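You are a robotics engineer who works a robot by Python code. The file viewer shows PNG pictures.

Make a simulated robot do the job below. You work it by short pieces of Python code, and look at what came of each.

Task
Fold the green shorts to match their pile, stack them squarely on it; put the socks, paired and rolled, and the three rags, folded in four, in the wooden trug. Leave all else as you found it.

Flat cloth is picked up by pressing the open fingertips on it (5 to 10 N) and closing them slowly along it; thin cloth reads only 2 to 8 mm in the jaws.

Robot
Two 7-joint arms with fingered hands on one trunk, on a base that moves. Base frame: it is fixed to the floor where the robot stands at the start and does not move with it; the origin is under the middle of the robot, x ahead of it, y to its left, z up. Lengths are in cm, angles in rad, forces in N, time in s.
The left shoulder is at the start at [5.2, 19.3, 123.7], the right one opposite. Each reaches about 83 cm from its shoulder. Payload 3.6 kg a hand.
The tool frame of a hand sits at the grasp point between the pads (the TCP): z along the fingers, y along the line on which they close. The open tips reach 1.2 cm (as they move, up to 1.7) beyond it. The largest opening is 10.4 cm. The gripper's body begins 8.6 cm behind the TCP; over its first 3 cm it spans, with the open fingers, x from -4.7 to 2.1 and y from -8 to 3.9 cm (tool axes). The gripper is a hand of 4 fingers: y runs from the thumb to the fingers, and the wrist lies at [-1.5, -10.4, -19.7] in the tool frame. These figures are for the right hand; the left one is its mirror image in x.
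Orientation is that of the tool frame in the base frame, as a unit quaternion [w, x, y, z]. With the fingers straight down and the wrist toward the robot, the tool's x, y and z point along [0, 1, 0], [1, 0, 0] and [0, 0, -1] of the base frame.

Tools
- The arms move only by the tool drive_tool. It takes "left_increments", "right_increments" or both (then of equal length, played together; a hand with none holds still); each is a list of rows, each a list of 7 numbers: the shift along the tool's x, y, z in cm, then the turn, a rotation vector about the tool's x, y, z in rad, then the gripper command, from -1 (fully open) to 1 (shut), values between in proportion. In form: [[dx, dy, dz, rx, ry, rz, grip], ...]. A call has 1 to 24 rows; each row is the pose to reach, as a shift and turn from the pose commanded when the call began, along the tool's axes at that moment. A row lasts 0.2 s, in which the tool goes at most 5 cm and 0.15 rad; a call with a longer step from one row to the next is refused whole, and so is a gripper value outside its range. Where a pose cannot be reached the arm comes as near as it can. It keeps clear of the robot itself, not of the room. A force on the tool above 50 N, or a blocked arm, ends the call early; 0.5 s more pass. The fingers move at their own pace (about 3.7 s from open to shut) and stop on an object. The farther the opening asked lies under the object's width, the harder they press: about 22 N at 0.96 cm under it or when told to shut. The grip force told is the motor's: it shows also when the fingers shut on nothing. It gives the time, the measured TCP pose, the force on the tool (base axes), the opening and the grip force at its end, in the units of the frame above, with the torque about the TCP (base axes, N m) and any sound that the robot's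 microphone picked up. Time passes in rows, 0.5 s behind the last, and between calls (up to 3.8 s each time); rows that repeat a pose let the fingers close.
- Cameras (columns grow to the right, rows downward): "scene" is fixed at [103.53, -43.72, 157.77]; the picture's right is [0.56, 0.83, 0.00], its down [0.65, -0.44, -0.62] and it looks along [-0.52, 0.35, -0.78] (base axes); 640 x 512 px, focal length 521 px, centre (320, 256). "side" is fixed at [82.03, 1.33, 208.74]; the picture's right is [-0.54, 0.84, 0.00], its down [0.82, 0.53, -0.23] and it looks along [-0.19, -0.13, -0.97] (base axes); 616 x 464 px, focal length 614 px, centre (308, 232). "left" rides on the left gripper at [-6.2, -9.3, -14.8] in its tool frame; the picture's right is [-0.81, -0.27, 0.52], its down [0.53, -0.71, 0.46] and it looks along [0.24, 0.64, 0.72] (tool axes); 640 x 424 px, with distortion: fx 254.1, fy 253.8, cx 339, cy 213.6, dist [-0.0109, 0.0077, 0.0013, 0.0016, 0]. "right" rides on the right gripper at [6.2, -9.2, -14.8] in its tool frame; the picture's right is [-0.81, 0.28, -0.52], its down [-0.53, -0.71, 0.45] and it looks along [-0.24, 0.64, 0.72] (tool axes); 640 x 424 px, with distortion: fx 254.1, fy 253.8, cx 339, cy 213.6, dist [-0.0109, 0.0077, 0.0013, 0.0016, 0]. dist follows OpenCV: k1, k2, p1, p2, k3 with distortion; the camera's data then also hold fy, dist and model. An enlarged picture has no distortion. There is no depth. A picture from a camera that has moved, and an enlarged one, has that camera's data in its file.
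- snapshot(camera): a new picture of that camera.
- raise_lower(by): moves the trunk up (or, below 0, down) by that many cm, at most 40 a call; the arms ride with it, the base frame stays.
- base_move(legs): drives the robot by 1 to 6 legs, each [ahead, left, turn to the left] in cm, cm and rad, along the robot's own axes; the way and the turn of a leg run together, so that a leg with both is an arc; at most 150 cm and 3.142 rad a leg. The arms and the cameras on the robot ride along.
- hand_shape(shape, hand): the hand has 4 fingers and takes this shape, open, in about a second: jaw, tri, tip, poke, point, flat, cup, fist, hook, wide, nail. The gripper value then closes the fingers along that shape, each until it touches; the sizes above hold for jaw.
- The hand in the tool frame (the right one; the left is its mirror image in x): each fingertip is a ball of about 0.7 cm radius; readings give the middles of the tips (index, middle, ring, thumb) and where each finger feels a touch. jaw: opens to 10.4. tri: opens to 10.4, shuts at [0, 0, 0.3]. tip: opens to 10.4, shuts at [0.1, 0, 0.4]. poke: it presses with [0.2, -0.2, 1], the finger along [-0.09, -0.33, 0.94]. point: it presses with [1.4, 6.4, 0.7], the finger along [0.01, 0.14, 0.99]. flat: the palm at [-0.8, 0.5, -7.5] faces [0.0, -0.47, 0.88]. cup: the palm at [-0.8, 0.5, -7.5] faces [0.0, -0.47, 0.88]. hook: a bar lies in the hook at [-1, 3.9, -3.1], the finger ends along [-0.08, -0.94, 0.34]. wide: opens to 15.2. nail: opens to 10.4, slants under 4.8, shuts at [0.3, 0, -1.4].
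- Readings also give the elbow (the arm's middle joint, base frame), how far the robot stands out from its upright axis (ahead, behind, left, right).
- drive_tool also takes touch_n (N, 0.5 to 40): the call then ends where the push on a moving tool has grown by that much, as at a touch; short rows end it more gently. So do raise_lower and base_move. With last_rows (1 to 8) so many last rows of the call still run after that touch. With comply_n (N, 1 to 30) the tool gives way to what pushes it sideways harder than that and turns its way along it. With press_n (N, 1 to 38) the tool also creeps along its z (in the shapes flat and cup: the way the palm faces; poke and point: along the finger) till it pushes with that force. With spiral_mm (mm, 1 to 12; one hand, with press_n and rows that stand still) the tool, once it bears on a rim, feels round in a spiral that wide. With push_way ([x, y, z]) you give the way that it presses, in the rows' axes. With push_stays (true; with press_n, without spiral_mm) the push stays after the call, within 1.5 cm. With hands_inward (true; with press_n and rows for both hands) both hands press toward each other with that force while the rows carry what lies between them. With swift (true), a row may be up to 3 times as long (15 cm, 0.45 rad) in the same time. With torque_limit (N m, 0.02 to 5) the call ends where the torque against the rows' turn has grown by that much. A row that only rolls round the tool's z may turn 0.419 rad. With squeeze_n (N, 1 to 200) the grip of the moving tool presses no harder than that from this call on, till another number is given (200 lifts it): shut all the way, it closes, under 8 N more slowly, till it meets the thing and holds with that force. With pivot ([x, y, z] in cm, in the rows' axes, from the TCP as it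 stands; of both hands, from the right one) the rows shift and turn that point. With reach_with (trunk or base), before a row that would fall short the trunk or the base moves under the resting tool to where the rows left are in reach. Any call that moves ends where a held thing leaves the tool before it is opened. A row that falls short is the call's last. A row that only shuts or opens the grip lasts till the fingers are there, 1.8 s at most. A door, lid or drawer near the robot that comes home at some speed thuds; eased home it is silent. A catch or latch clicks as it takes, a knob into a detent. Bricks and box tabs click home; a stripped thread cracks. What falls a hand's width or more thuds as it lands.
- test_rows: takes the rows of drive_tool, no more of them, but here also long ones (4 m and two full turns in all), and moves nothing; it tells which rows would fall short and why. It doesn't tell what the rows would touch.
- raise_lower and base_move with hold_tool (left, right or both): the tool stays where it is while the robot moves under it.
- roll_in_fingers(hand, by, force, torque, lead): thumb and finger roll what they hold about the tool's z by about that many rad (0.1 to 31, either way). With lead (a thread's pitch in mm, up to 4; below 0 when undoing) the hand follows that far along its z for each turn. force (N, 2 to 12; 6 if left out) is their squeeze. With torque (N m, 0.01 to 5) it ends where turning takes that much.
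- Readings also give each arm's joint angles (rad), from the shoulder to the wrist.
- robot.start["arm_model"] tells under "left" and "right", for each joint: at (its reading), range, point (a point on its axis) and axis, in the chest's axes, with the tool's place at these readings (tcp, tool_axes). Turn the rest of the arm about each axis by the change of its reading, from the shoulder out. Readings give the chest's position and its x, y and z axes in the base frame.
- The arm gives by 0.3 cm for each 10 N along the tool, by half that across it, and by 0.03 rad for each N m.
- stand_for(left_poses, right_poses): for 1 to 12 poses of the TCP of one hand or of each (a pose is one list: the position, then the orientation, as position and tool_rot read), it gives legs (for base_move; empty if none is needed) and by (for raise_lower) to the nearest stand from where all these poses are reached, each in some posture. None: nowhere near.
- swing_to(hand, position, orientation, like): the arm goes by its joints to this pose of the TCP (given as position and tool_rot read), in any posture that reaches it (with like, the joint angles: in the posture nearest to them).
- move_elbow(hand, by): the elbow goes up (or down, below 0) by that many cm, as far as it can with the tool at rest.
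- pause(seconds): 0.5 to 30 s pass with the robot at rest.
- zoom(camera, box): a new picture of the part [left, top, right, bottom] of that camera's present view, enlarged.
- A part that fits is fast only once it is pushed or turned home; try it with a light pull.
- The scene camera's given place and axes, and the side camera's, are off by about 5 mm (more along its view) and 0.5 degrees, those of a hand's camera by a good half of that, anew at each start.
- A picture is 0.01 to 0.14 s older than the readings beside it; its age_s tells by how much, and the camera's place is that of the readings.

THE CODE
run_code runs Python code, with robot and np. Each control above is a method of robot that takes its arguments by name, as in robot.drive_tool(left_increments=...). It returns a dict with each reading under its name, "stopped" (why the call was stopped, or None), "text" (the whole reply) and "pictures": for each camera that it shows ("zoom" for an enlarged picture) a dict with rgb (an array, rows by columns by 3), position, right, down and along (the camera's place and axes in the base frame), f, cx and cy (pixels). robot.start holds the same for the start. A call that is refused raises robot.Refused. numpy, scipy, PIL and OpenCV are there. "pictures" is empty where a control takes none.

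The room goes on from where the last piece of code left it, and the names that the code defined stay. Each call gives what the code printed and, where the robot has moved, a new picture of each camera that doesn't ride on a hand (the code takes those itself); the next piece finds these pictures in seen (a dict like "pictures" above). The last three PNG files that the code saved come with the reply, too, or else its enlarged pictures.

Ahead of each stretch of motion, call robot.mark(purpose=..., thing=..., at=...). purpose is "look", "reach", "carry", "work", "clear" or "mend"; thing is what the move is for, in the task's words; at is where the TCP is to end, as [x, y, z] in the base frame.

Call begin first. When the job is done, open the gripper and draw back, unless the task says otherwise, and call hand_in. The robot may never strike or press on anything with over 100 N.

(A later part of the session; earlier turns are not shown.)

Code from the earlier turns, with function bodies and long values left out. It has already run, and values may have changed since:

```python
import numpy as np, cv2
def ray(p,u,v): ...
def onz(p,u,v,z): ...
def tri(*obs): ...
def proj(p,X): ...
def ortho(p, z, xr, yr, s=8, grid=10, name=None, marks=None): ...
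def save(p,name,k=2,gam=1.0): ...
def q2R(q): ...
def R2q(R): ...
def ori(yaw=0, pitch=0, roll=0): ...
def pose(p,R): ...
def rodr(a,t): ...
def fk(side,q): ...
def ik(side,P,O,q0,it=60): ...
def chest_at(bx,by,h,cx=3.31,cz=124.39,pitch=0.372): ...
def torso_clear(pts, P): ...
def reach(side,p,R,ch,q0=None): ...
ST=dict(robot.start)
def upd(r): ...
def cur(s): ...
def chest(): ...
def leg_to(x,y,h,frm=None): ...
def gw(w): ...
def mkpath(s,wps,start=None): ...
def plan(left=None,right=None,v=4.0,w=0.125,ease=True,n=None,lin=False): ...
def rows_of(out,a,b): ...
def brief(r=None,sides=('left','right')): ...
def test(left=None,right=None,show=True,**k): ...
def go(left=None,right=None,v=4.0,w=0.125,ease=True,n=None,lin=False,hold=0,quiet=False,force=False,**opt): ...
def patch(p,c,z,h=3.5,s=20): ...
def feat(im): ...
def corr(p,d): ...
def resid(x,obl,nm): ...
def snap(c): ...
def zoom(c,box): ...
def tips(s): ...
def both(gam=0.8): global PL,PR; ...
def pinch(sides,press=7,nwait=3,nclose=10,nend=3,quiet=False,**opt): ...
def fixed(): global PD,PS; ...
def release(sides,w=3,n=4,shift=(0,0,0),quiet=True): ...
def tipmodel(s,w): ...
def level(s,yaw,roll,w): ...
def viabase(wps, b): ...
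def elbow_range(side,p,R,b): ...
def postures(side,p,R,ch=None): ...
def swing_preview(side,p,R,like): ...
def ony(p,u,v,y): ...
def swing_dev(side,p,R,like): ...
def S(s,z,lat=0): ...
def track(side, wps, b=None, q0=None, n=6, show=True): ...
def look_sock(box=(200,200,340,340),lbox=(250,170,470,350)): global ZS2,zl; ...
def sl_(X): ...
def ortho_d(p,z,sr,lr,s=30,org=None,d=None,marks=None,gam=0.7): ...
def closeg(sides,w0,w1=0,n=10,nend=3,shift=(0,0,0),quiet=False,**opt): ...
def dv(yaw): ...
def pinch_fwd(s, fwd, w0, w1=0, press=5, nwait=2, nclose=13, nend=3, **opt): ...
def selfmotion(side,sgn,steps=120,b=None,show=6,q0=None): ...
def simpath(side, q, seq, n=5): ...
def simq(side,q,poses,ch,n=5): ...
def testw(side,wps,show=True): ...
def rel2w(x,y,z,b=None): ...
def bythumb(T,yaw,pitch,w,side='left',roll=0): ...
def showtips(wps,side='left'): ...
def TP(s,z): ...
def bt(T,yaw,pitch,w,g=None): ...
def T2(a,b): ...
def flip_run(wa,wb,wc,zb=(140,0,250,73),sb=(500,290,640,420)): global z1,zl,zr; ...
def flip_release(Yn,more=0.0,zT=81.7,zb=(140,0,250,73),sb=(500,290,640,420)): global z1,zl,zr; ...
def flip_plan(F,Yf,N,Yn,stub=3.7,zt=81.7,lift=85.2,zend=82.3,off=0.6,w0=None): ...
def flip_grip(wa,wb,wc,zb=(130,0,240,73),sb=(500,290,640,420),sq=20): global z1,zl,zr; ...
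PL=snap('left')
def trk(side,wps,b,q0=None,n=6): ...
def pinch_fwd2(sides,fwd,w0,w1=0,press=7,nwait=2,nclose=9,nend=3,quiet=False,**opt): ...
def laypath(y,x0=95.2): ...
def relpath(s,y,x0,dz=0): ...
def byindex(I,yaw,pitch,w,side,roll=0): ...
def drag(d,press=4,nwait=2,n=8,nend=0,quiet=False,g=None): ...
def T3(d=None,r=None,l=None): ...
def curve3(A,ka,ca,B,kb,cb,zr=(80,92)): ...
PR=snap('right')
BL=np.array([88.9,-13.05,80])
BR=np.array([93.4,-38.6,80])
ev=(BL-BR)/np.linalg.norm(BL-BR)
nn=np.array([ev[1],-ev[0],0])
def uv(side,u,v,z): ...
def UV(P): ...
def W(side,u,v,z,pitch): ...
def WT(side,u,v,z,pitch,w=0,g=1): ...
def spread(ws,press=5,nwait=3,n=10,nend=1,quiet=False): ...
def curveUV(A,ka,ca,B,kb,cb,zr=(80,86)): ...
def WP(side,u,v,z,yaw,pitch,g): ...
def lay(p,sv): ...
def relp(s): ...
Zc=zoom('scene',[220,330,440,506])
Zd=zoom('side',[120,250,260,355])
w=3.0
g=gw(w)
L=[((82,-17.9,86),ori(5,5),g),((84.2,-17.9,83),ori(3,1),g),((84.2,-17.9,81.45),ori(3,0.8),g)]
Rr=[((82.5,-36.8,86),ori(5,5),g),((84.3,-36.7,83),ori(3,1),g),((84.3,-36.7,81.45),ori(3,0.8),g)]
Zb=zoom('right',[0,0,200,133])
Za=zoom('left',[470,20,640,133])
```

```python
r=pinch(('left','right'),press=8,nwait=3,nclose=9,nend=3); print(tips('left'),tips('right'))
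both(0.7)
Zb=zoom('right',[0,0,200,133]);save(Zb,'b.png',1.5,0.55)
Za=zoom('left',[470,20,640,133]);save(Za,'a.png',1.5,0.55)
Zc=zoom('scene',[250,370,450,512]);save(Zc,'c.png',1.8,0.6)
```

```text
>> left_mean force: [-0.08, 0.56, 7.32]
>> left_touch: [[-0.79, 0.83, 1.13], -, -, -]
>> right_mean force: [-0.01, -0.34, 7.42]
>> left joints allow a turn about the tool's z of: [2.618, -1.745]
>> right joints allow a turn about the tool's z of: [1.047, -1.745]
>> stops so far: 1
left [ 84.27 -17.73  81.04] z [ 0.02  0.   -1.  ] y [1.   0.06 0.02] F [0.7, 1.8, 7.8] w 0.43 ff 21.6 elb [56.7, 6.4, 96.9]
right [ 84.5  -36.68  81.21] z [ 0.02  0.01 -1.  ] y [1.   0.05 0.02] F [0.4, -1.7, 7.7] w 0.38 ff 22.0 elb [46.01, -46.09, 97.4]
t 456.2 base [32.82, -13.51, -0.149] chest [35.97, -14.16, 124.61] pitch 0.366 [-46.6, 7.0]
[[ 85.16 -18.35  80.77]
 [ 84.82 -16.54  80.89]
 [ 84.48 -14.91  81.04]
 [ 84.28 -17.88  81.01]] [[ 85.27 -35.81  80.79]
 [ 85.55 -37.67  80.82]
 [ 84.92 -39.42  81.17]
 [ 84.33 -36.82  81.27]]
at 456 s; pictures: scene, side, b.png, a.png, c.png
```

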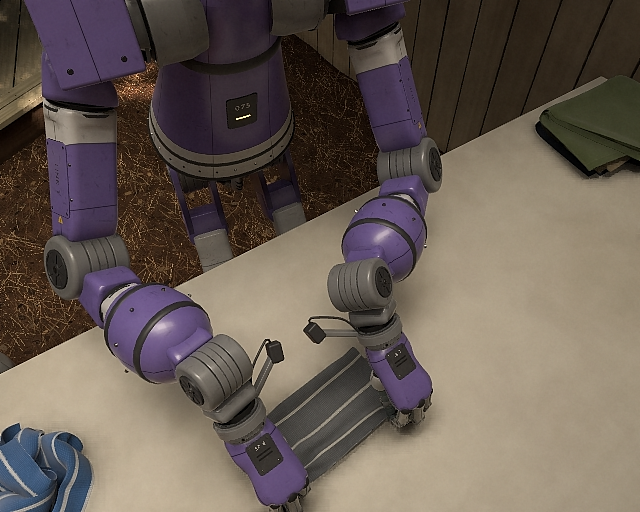

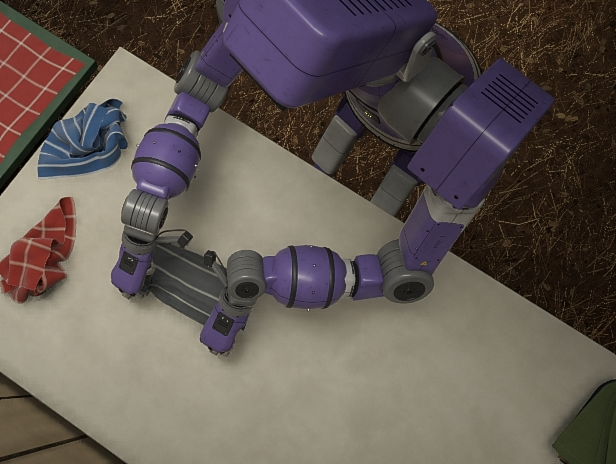

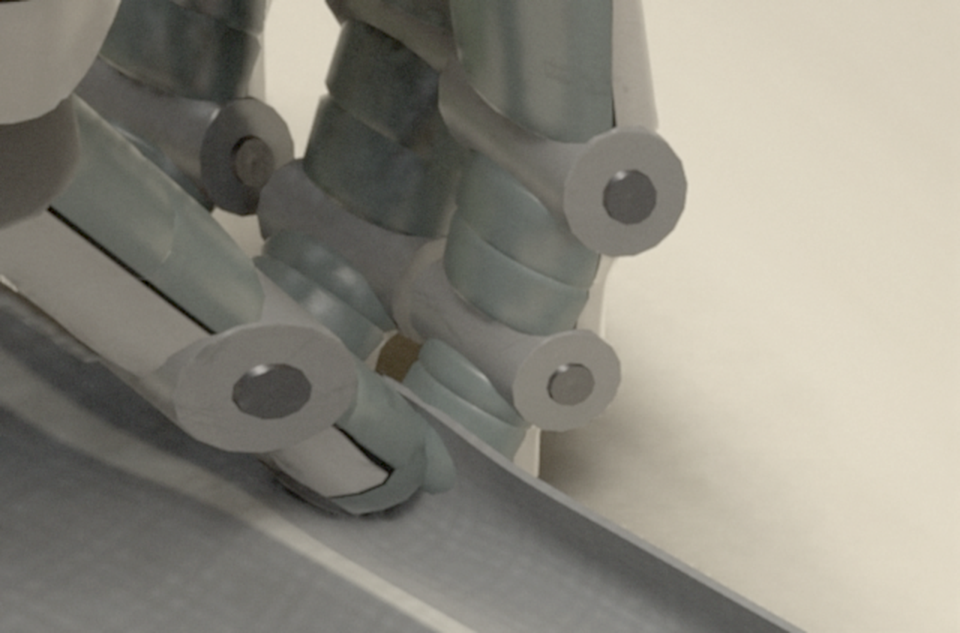

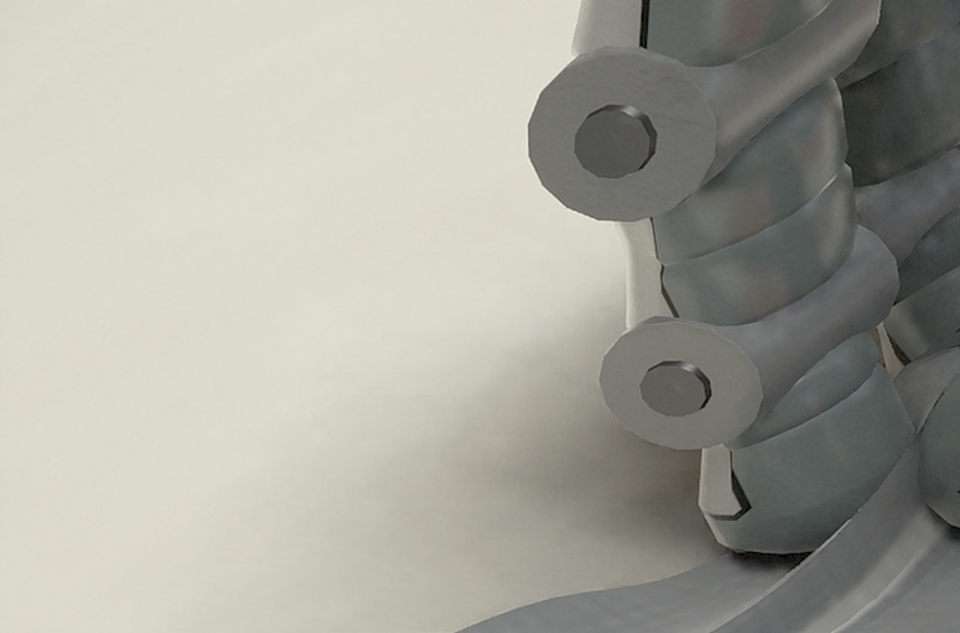

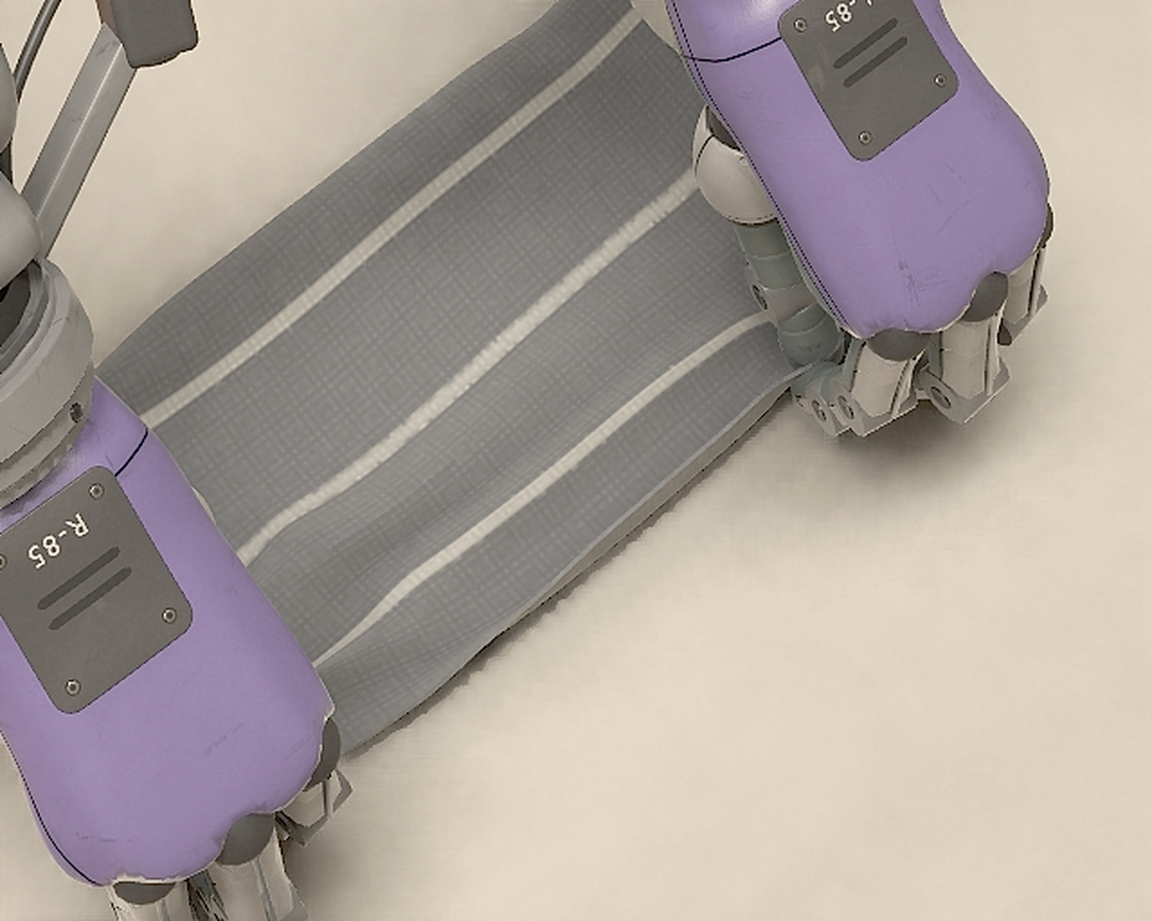

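```python
pl,Rl=cur('left'); pr,Rr_=cur('right')
L=[(pl+[-0.5,0,2.5],Rl,1),((82,-17.9,92),ori(3,5),1),((86,-17.9,101),ori(3,8),1),((93,-17.9,107),ori(3,10),1)]
Rr=[(pr+[-0.5,0.05,2.5],Rr_,1),((82.5,-36.6,92),ori(3,5),1),((86.6,-36.6,101),ori(3,8),1),((93.7,-36.6,107),ori(3,10),1)]
robot.mark(purpose='mend',thing='grey rag',at=list(L[-1][0]))
r=go(left=L,right=Rr,v=2.2)
both(0.7)
```

```text
>> left joints allow a turn about the tool's z of: [2.443, -1.745]
>> right joints allow a turn about the tool's z of: [0.873, -1.571]
>> stops so far: 1
left [ 93.17 -18.03 106.6 ] z [ 0.16  0.01 -0.99] y [0.99 0.05 0.16] F [0.0, 0.4, 0.2] w 0.25 ff 21.9 elb [68.5, 4.8, 109.3]
right [ 93.75 -36.43 106.44] z [ 0.16  0.   -0.99] y [0.98 0.06 0.16] F [0.2, -0.1, -0.3] w 0.34 ff 22.2 elb [58.2, -45.8, 107.0]
t 460.0 base [32.82, -13.52, -0.149] chest [36.05, -14.2, 124.68] pitch 0.366 [-46.6, 7.0]
at 460 s; pictures: scene, side, a.png, b.png
```

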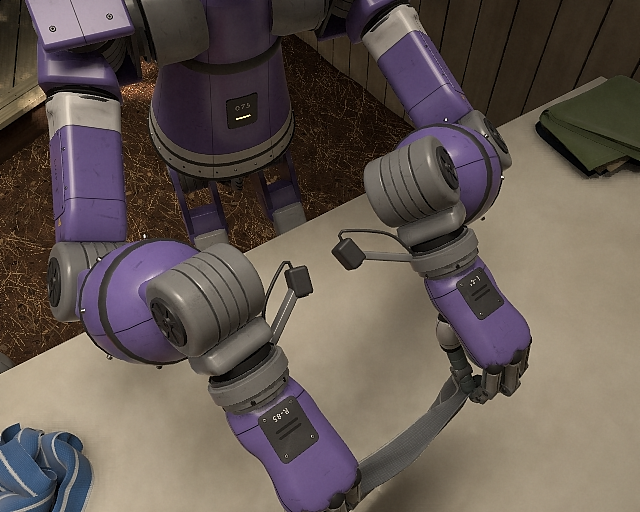

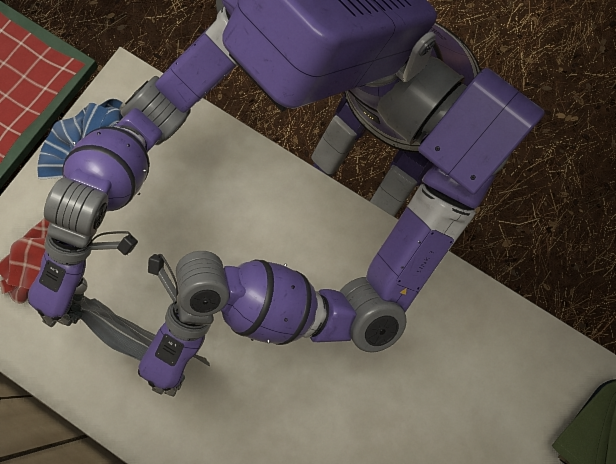

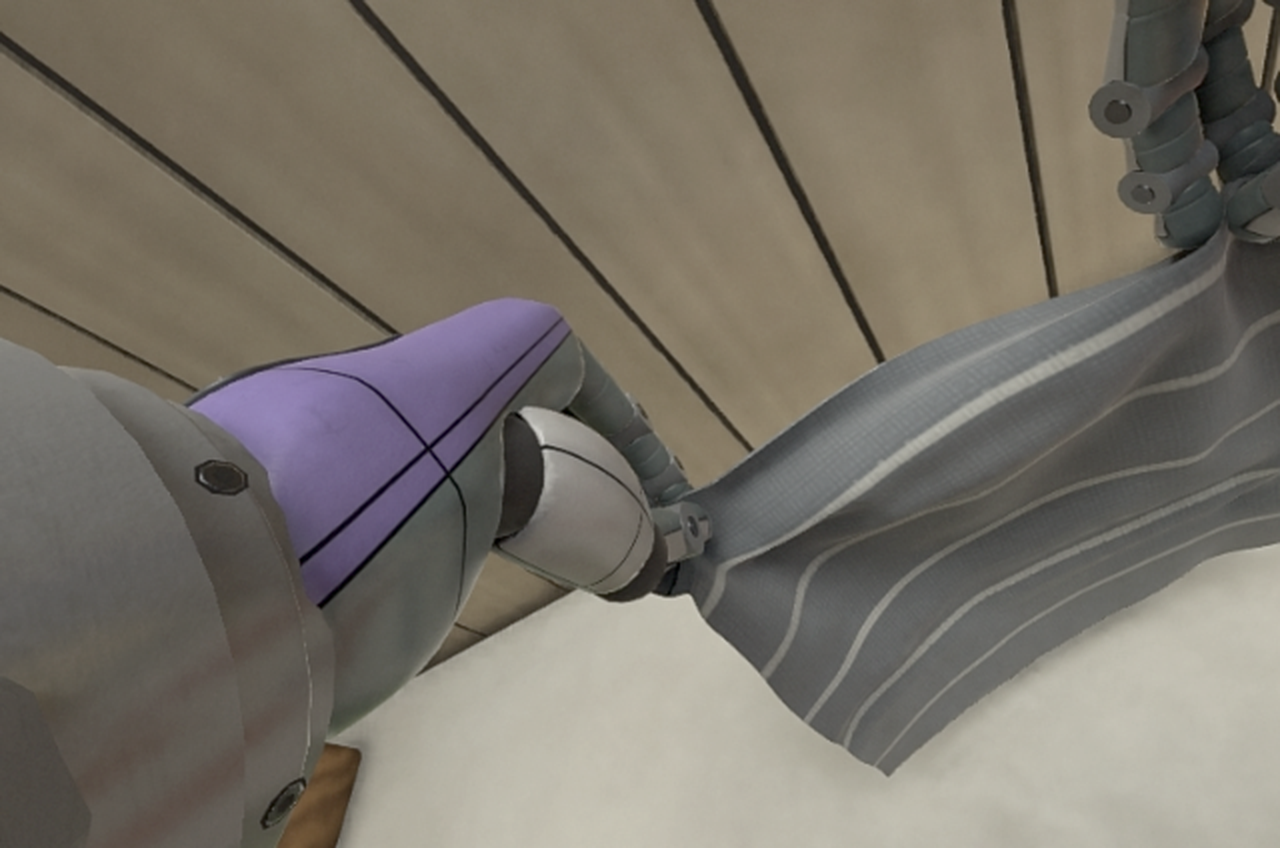

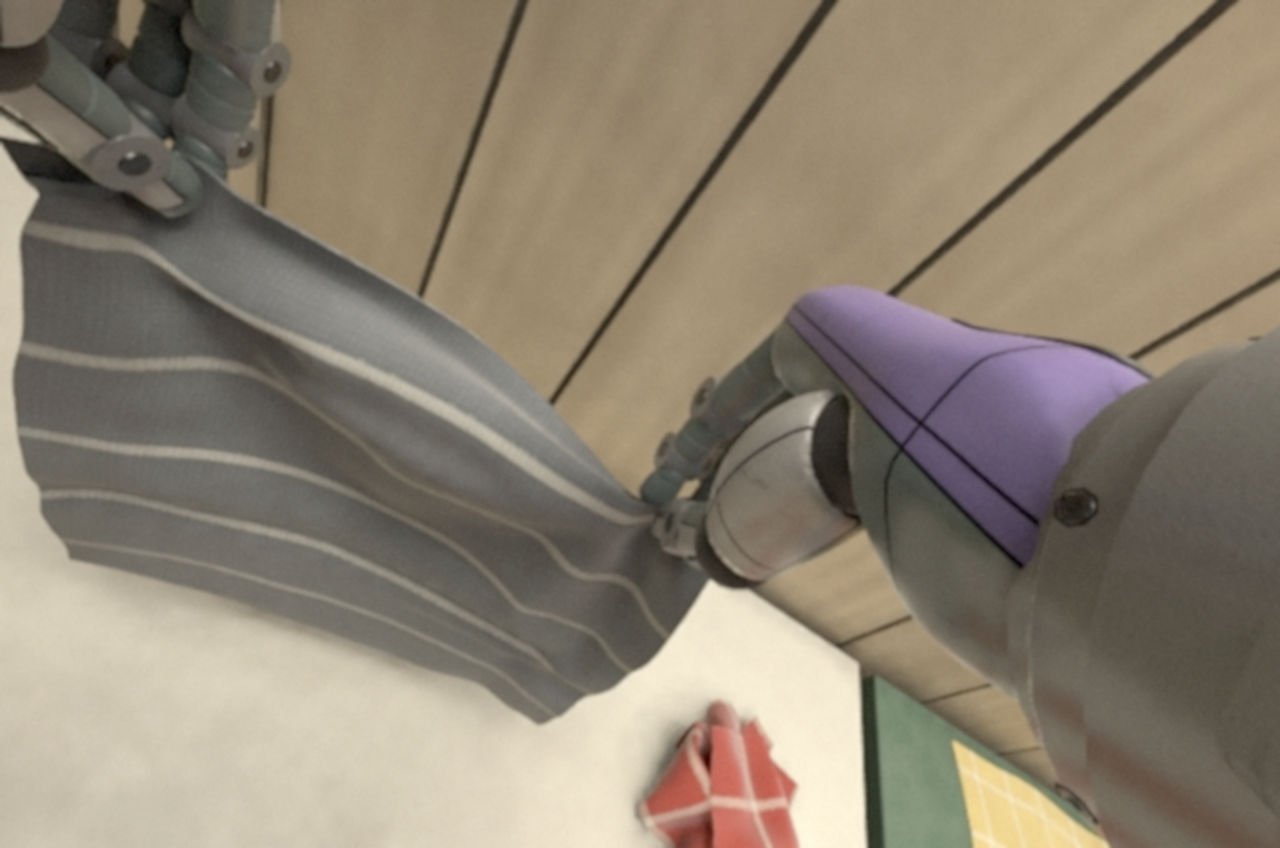

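```python
print(tri((PL,887/2,775/2),(PR,70/2,558/2)),[onz(PR,540/2,722/2,z).round(1) for z in (81,83,85)])
def two(pts,yl=-17.7,yr=-36.9,dz=-2.0,yaw=3):
    L=[((x,yl,80+z),ori(yaw,pt),1) for x,z,pt in pts]; Rr=[((x+0.9,yr,80+z+dz),ori(yaw,pt),1) for x,z,pt in pts]; return L,Rr
L,Rr=two([(91.5,25.0,10),(86,19.8,12),(81,15.2,14),(77.5,12.2,15)])
robot.mark(purpose='work',thing='grey rag',at=list(L[-1][0]))
r=go(left=L,right=Rr,v=1.9)
both(0.7)
Zc=zoom('scene',[240,360,460,512]);save(Zc,'c.png',1.8,0.6)
```

```text
(array([ 88.76, -17.1 ,  87.23]), [0.32, 0.32]) [array([ 94.1, -42.3,  81. ]), array([ 93.5, -41.7,  83. ]), array([ 92.8, -41.1,  85. ])]
>> left joints allow a turn about the tool's z of: [4.887, -1.047]
>> right joints allow a turn about the tool's z of: [0.873, -4.014]
>> stops so far: 1
left [ 77.5  -17.72  92.17] z [ 0.26  0.01 -0.97] y [0.96 0.05 0.26] F [0.6, -1.0, 0.3] w 0.25 ff 22.0 elb [58.9, 10.2, 99.0]
right [ 78.37 -36.9   90.21] z [ 0.26  0.02 -0.97] y [0.97 0.05 0.26] F [0.4, 1.3, 0.4] w 0.34 ff 22.1 elb [37.9, -49.1, 96.9]
t 463.7 base [32.82, -13.52, -0.149] chest [36.06, -14.21, 124.65] pitch 0.366 [-46.6, 7.0]
at 464 s; pictures: scene, side, a.png, b.png, c.png
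```

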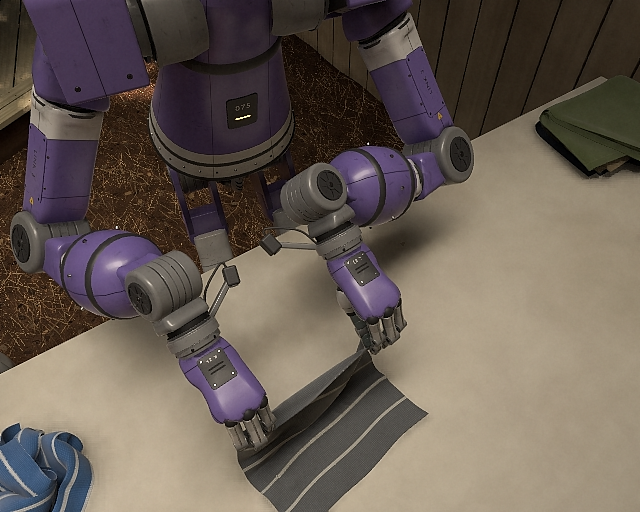

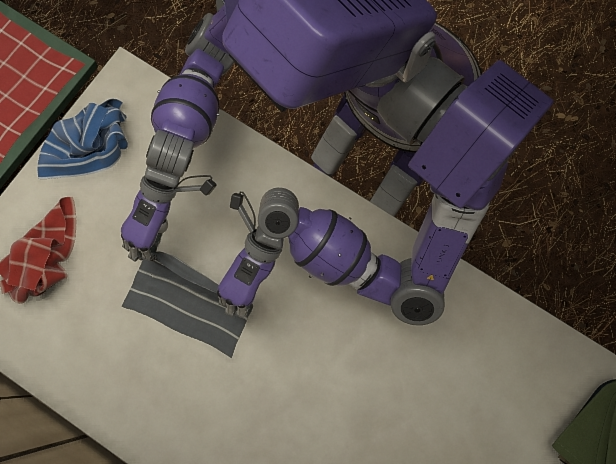

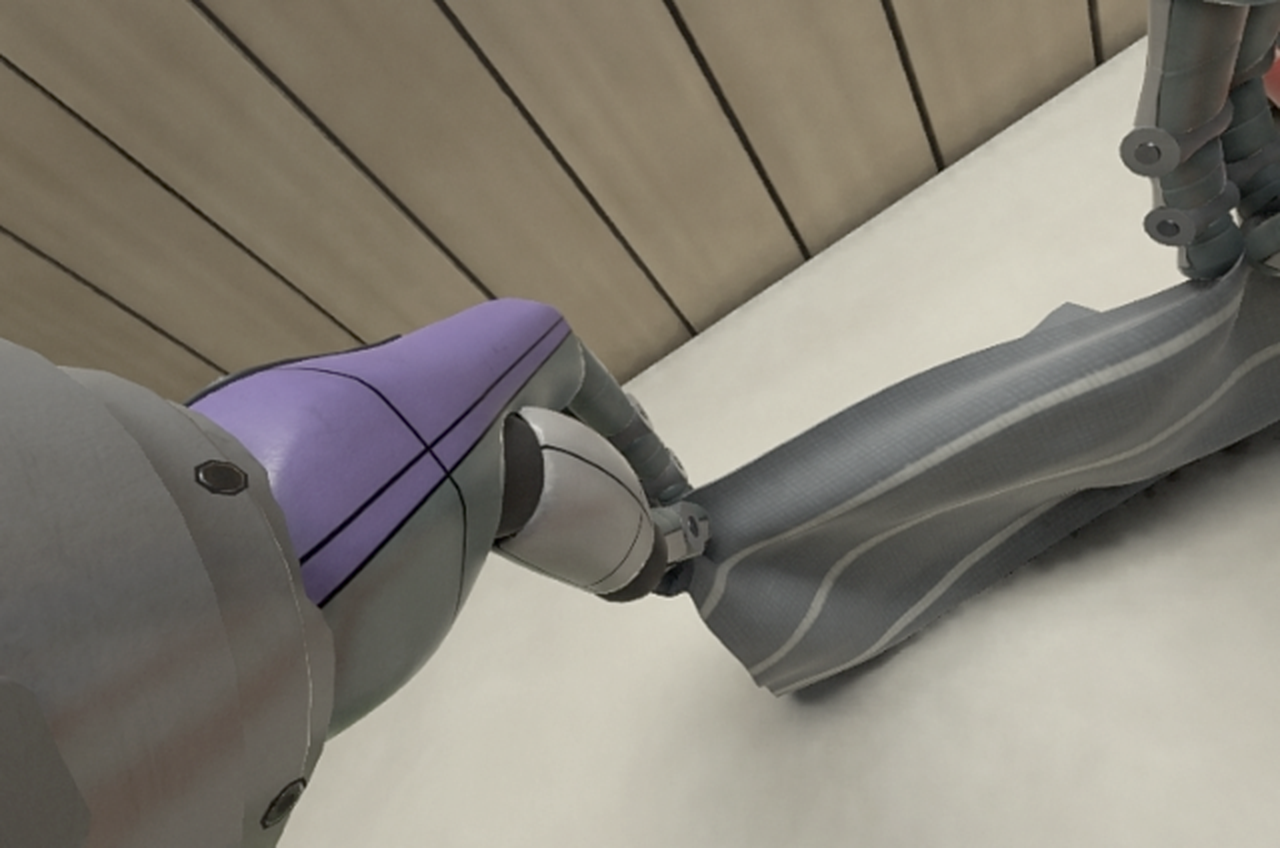

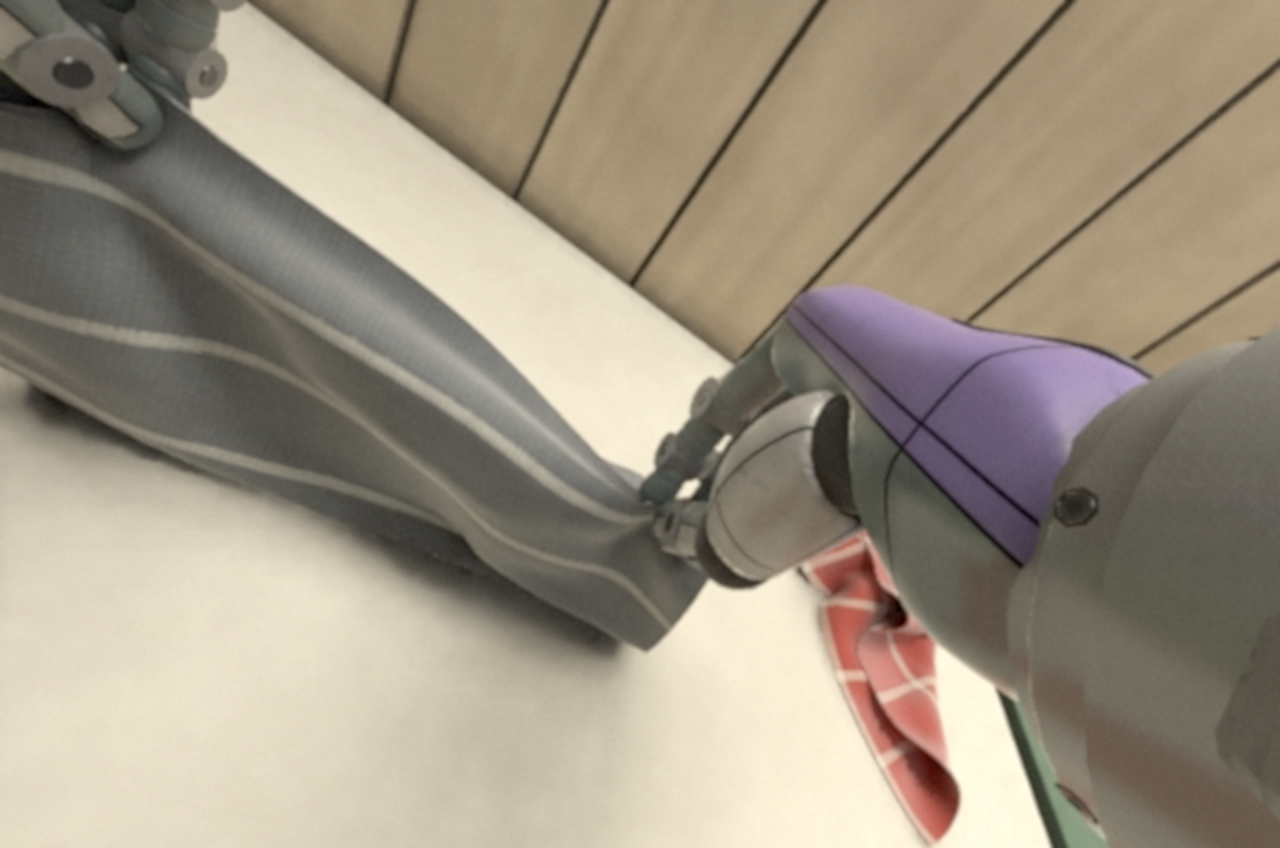

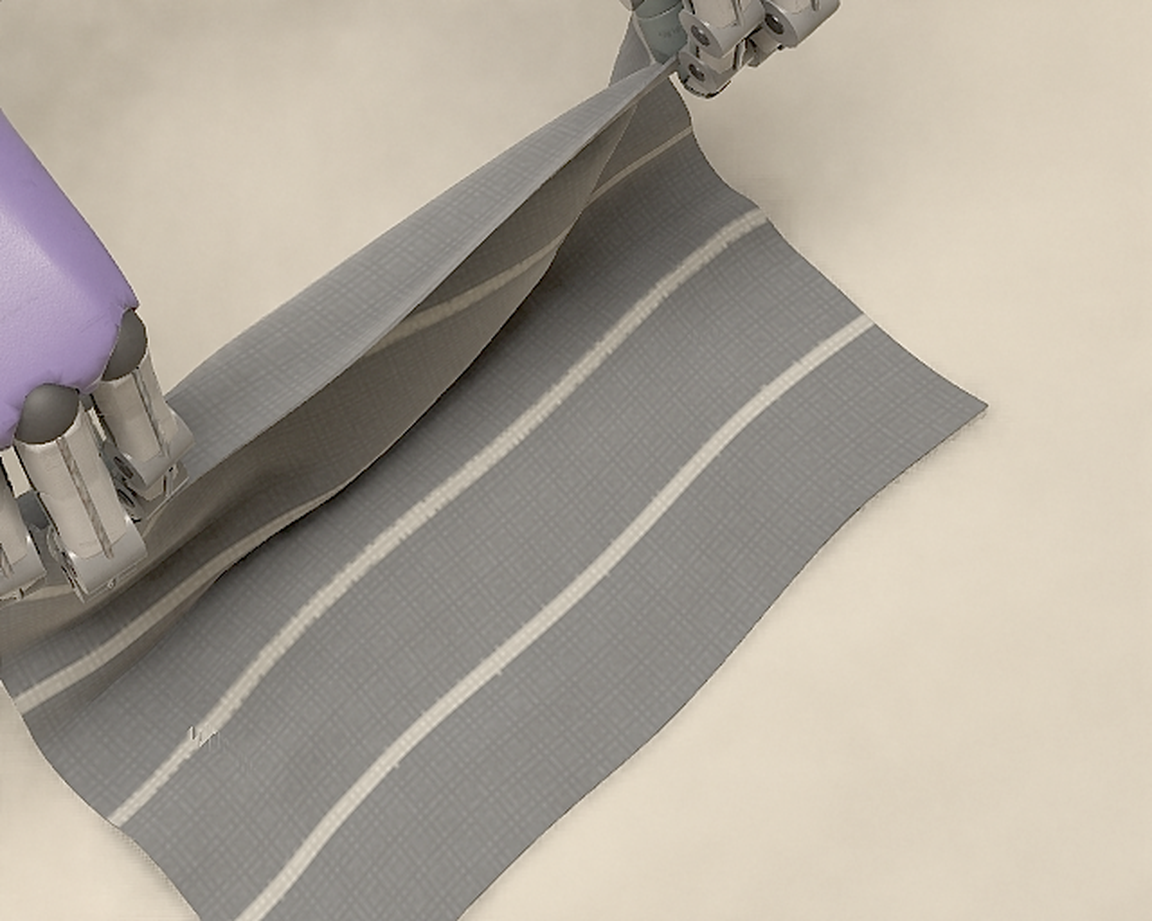

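```python
L,Rr=two([(75.5,10.6,15),(73.3,8.9,15)])
Rr=[(np.array(p)+[0.8,0,0.3],R,g) for p,R,g in Rr]
r=go(left=L,right=Rr,v=1.7,quiet=True)
Zd=zoom('side',[110,240,270,370]); ortho(Zd,80.15,(68,96),(-44,-8),s=26,grid=2,name='b.png')
Zc=zoom('scene',[220,340,440,512]);save(Zc,'c.png',1.8,0.6)
print(cur('left')[0],cur('right')[0],ST['left_wrist_force'])
```

```text
[ 73.26 -17.67  88.88] [ 75.08 -36.85  87.16] [0.2, -1.0, 0.3]
at 465 s; pictures: scene, side, b.png, c.png
```

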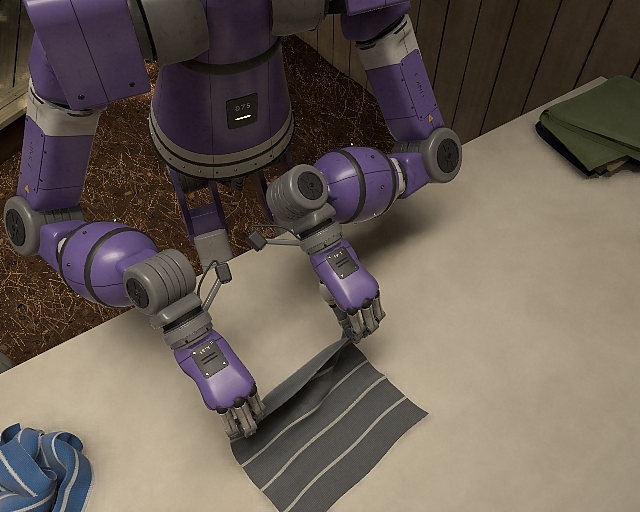

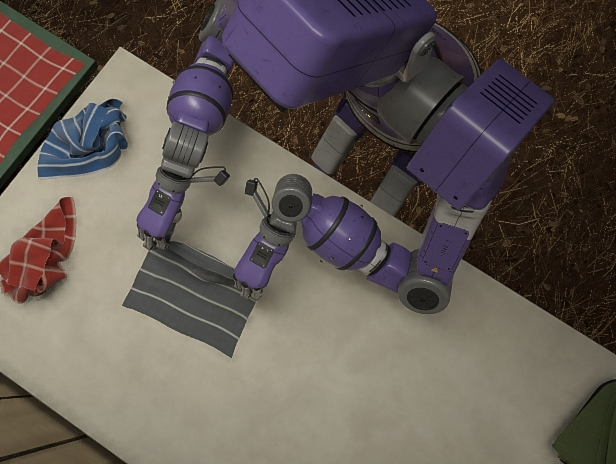

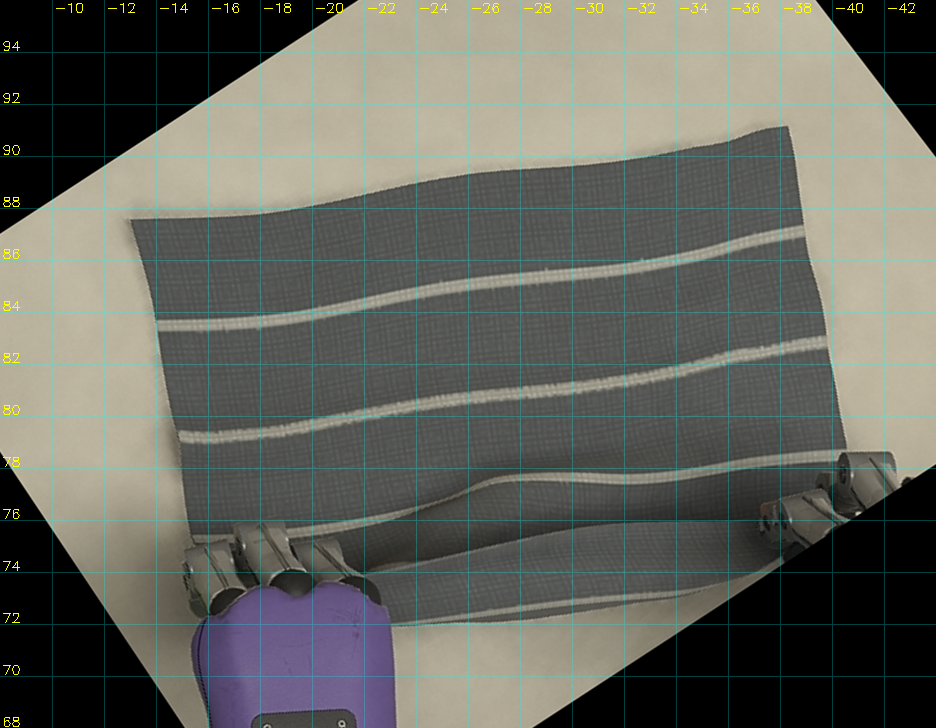

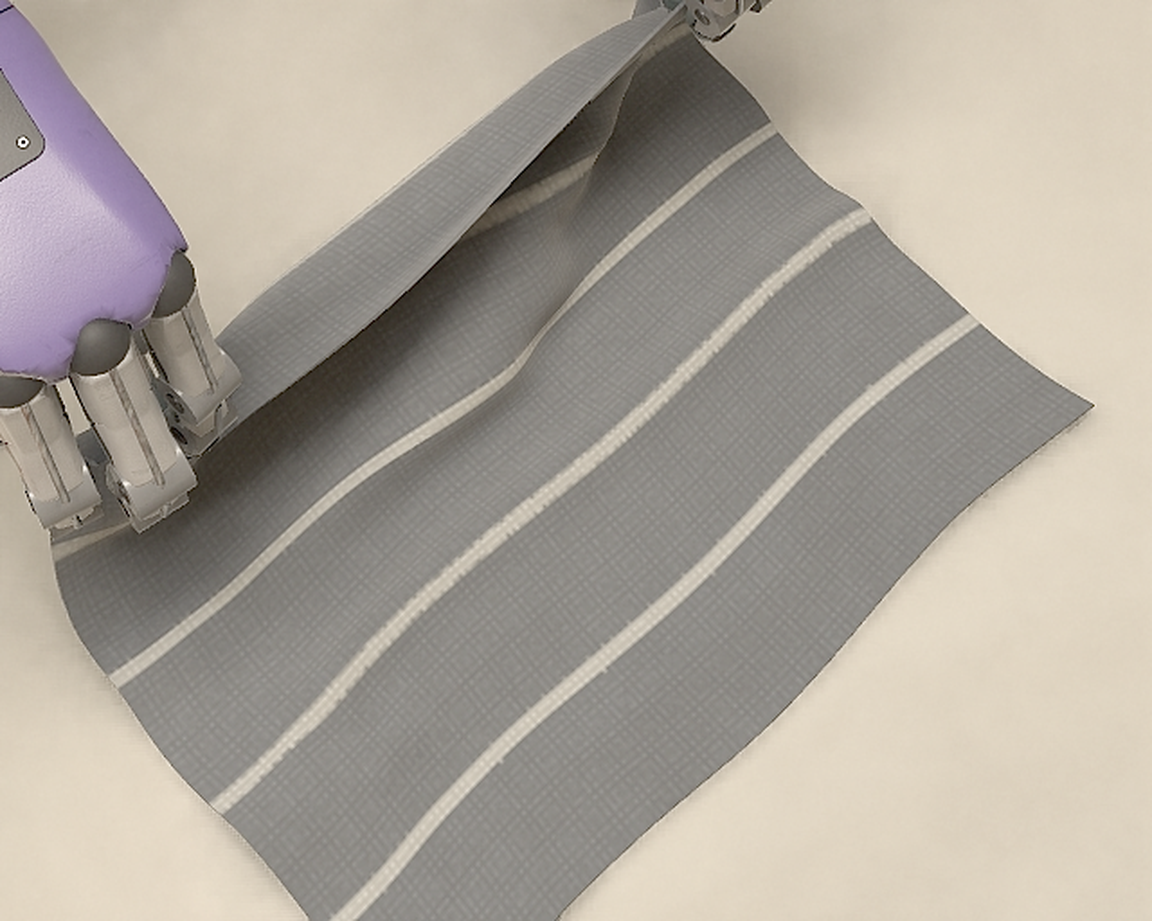

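```python
def frame(l,r):
    global BL,BR,ev,nn,YW
    BL=np.array([l[0],l[1],80.]); BR=np.array([r[0],r[1],80.]); ev=(BL-BR)/np.linalg.norm(BL-BR); nn=np.array([ev[1],-ev[0],0]); YW=float(np.degrees(np.arctan2(nn[1],nn[0]))); print('yaw',round(YW,1),'edge',np.linalg.norm(BL-BR).round(1))
frame((87.55,-13.05),(91.15,-38.3)); print(UV(cur('left')[0]),UV(cur('right')[0]))
L=[WP('left',u,3.15,z,6,pt,1) for u,z,pt in [(-11.8,10.8,10),(-7.2,9.9,4),(-3.4,6.6,0),(-1.6,3.4,-3),(-1.3,1.9,-3)]]
Rr=[WP('right',u,3.15,z,6,pt,1) for u,z,pt in [(-12.0,9.0,12),(-8.2,8.3,10),(-5.0,5.7,8),(-3.5,3.3,8),(-3.4,1.9,8)]]
robot.mark(purpose='work',thing='grey rag',at=L[-1][0].tolist())
r=go(left=L,right=Rr,v=1.6)
both(0.7)
Zc=zoom('scene',[240,360,460,512]);save(Zc,'c.png',1.8,0.6)
```

```text
yaw 8.1 edge 25.5
[-14.8   2.6   8.9] [-15.7  21.8   7.2]
>> left joints allow a turn about the tool's z of: [2.269, -1.571]
>> right joints allow a turn about the tool's z of: [0.873, -1.745]
>> stops so far: 1
left [ 86.81 -16.43  81.9 ] z [-0.05 -0.   -1.  ] y [ 0.99  0.1  -0.05] F [0.0, 0.1, 0.9] w 0.23 ff 22.4 elb [60.5, 7.6, 99.8]
right [ 87.36 -35.66  81.87] z [ 0.14  0.02 -0.99] y [0.98 0.11 0.14] F [0.4, 0.4, 0.0] w 0.34 ff 22.3 elb [46.4, -45.5, 97.3]
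t 468.5 base [32.82, -13.52, -0.149] chest [36.07, -14.22, 124.63] pitch 0.367 [-46.6, 7.0]
at 469 s; pictures: scene, side, a.png, b.png, c.png
```

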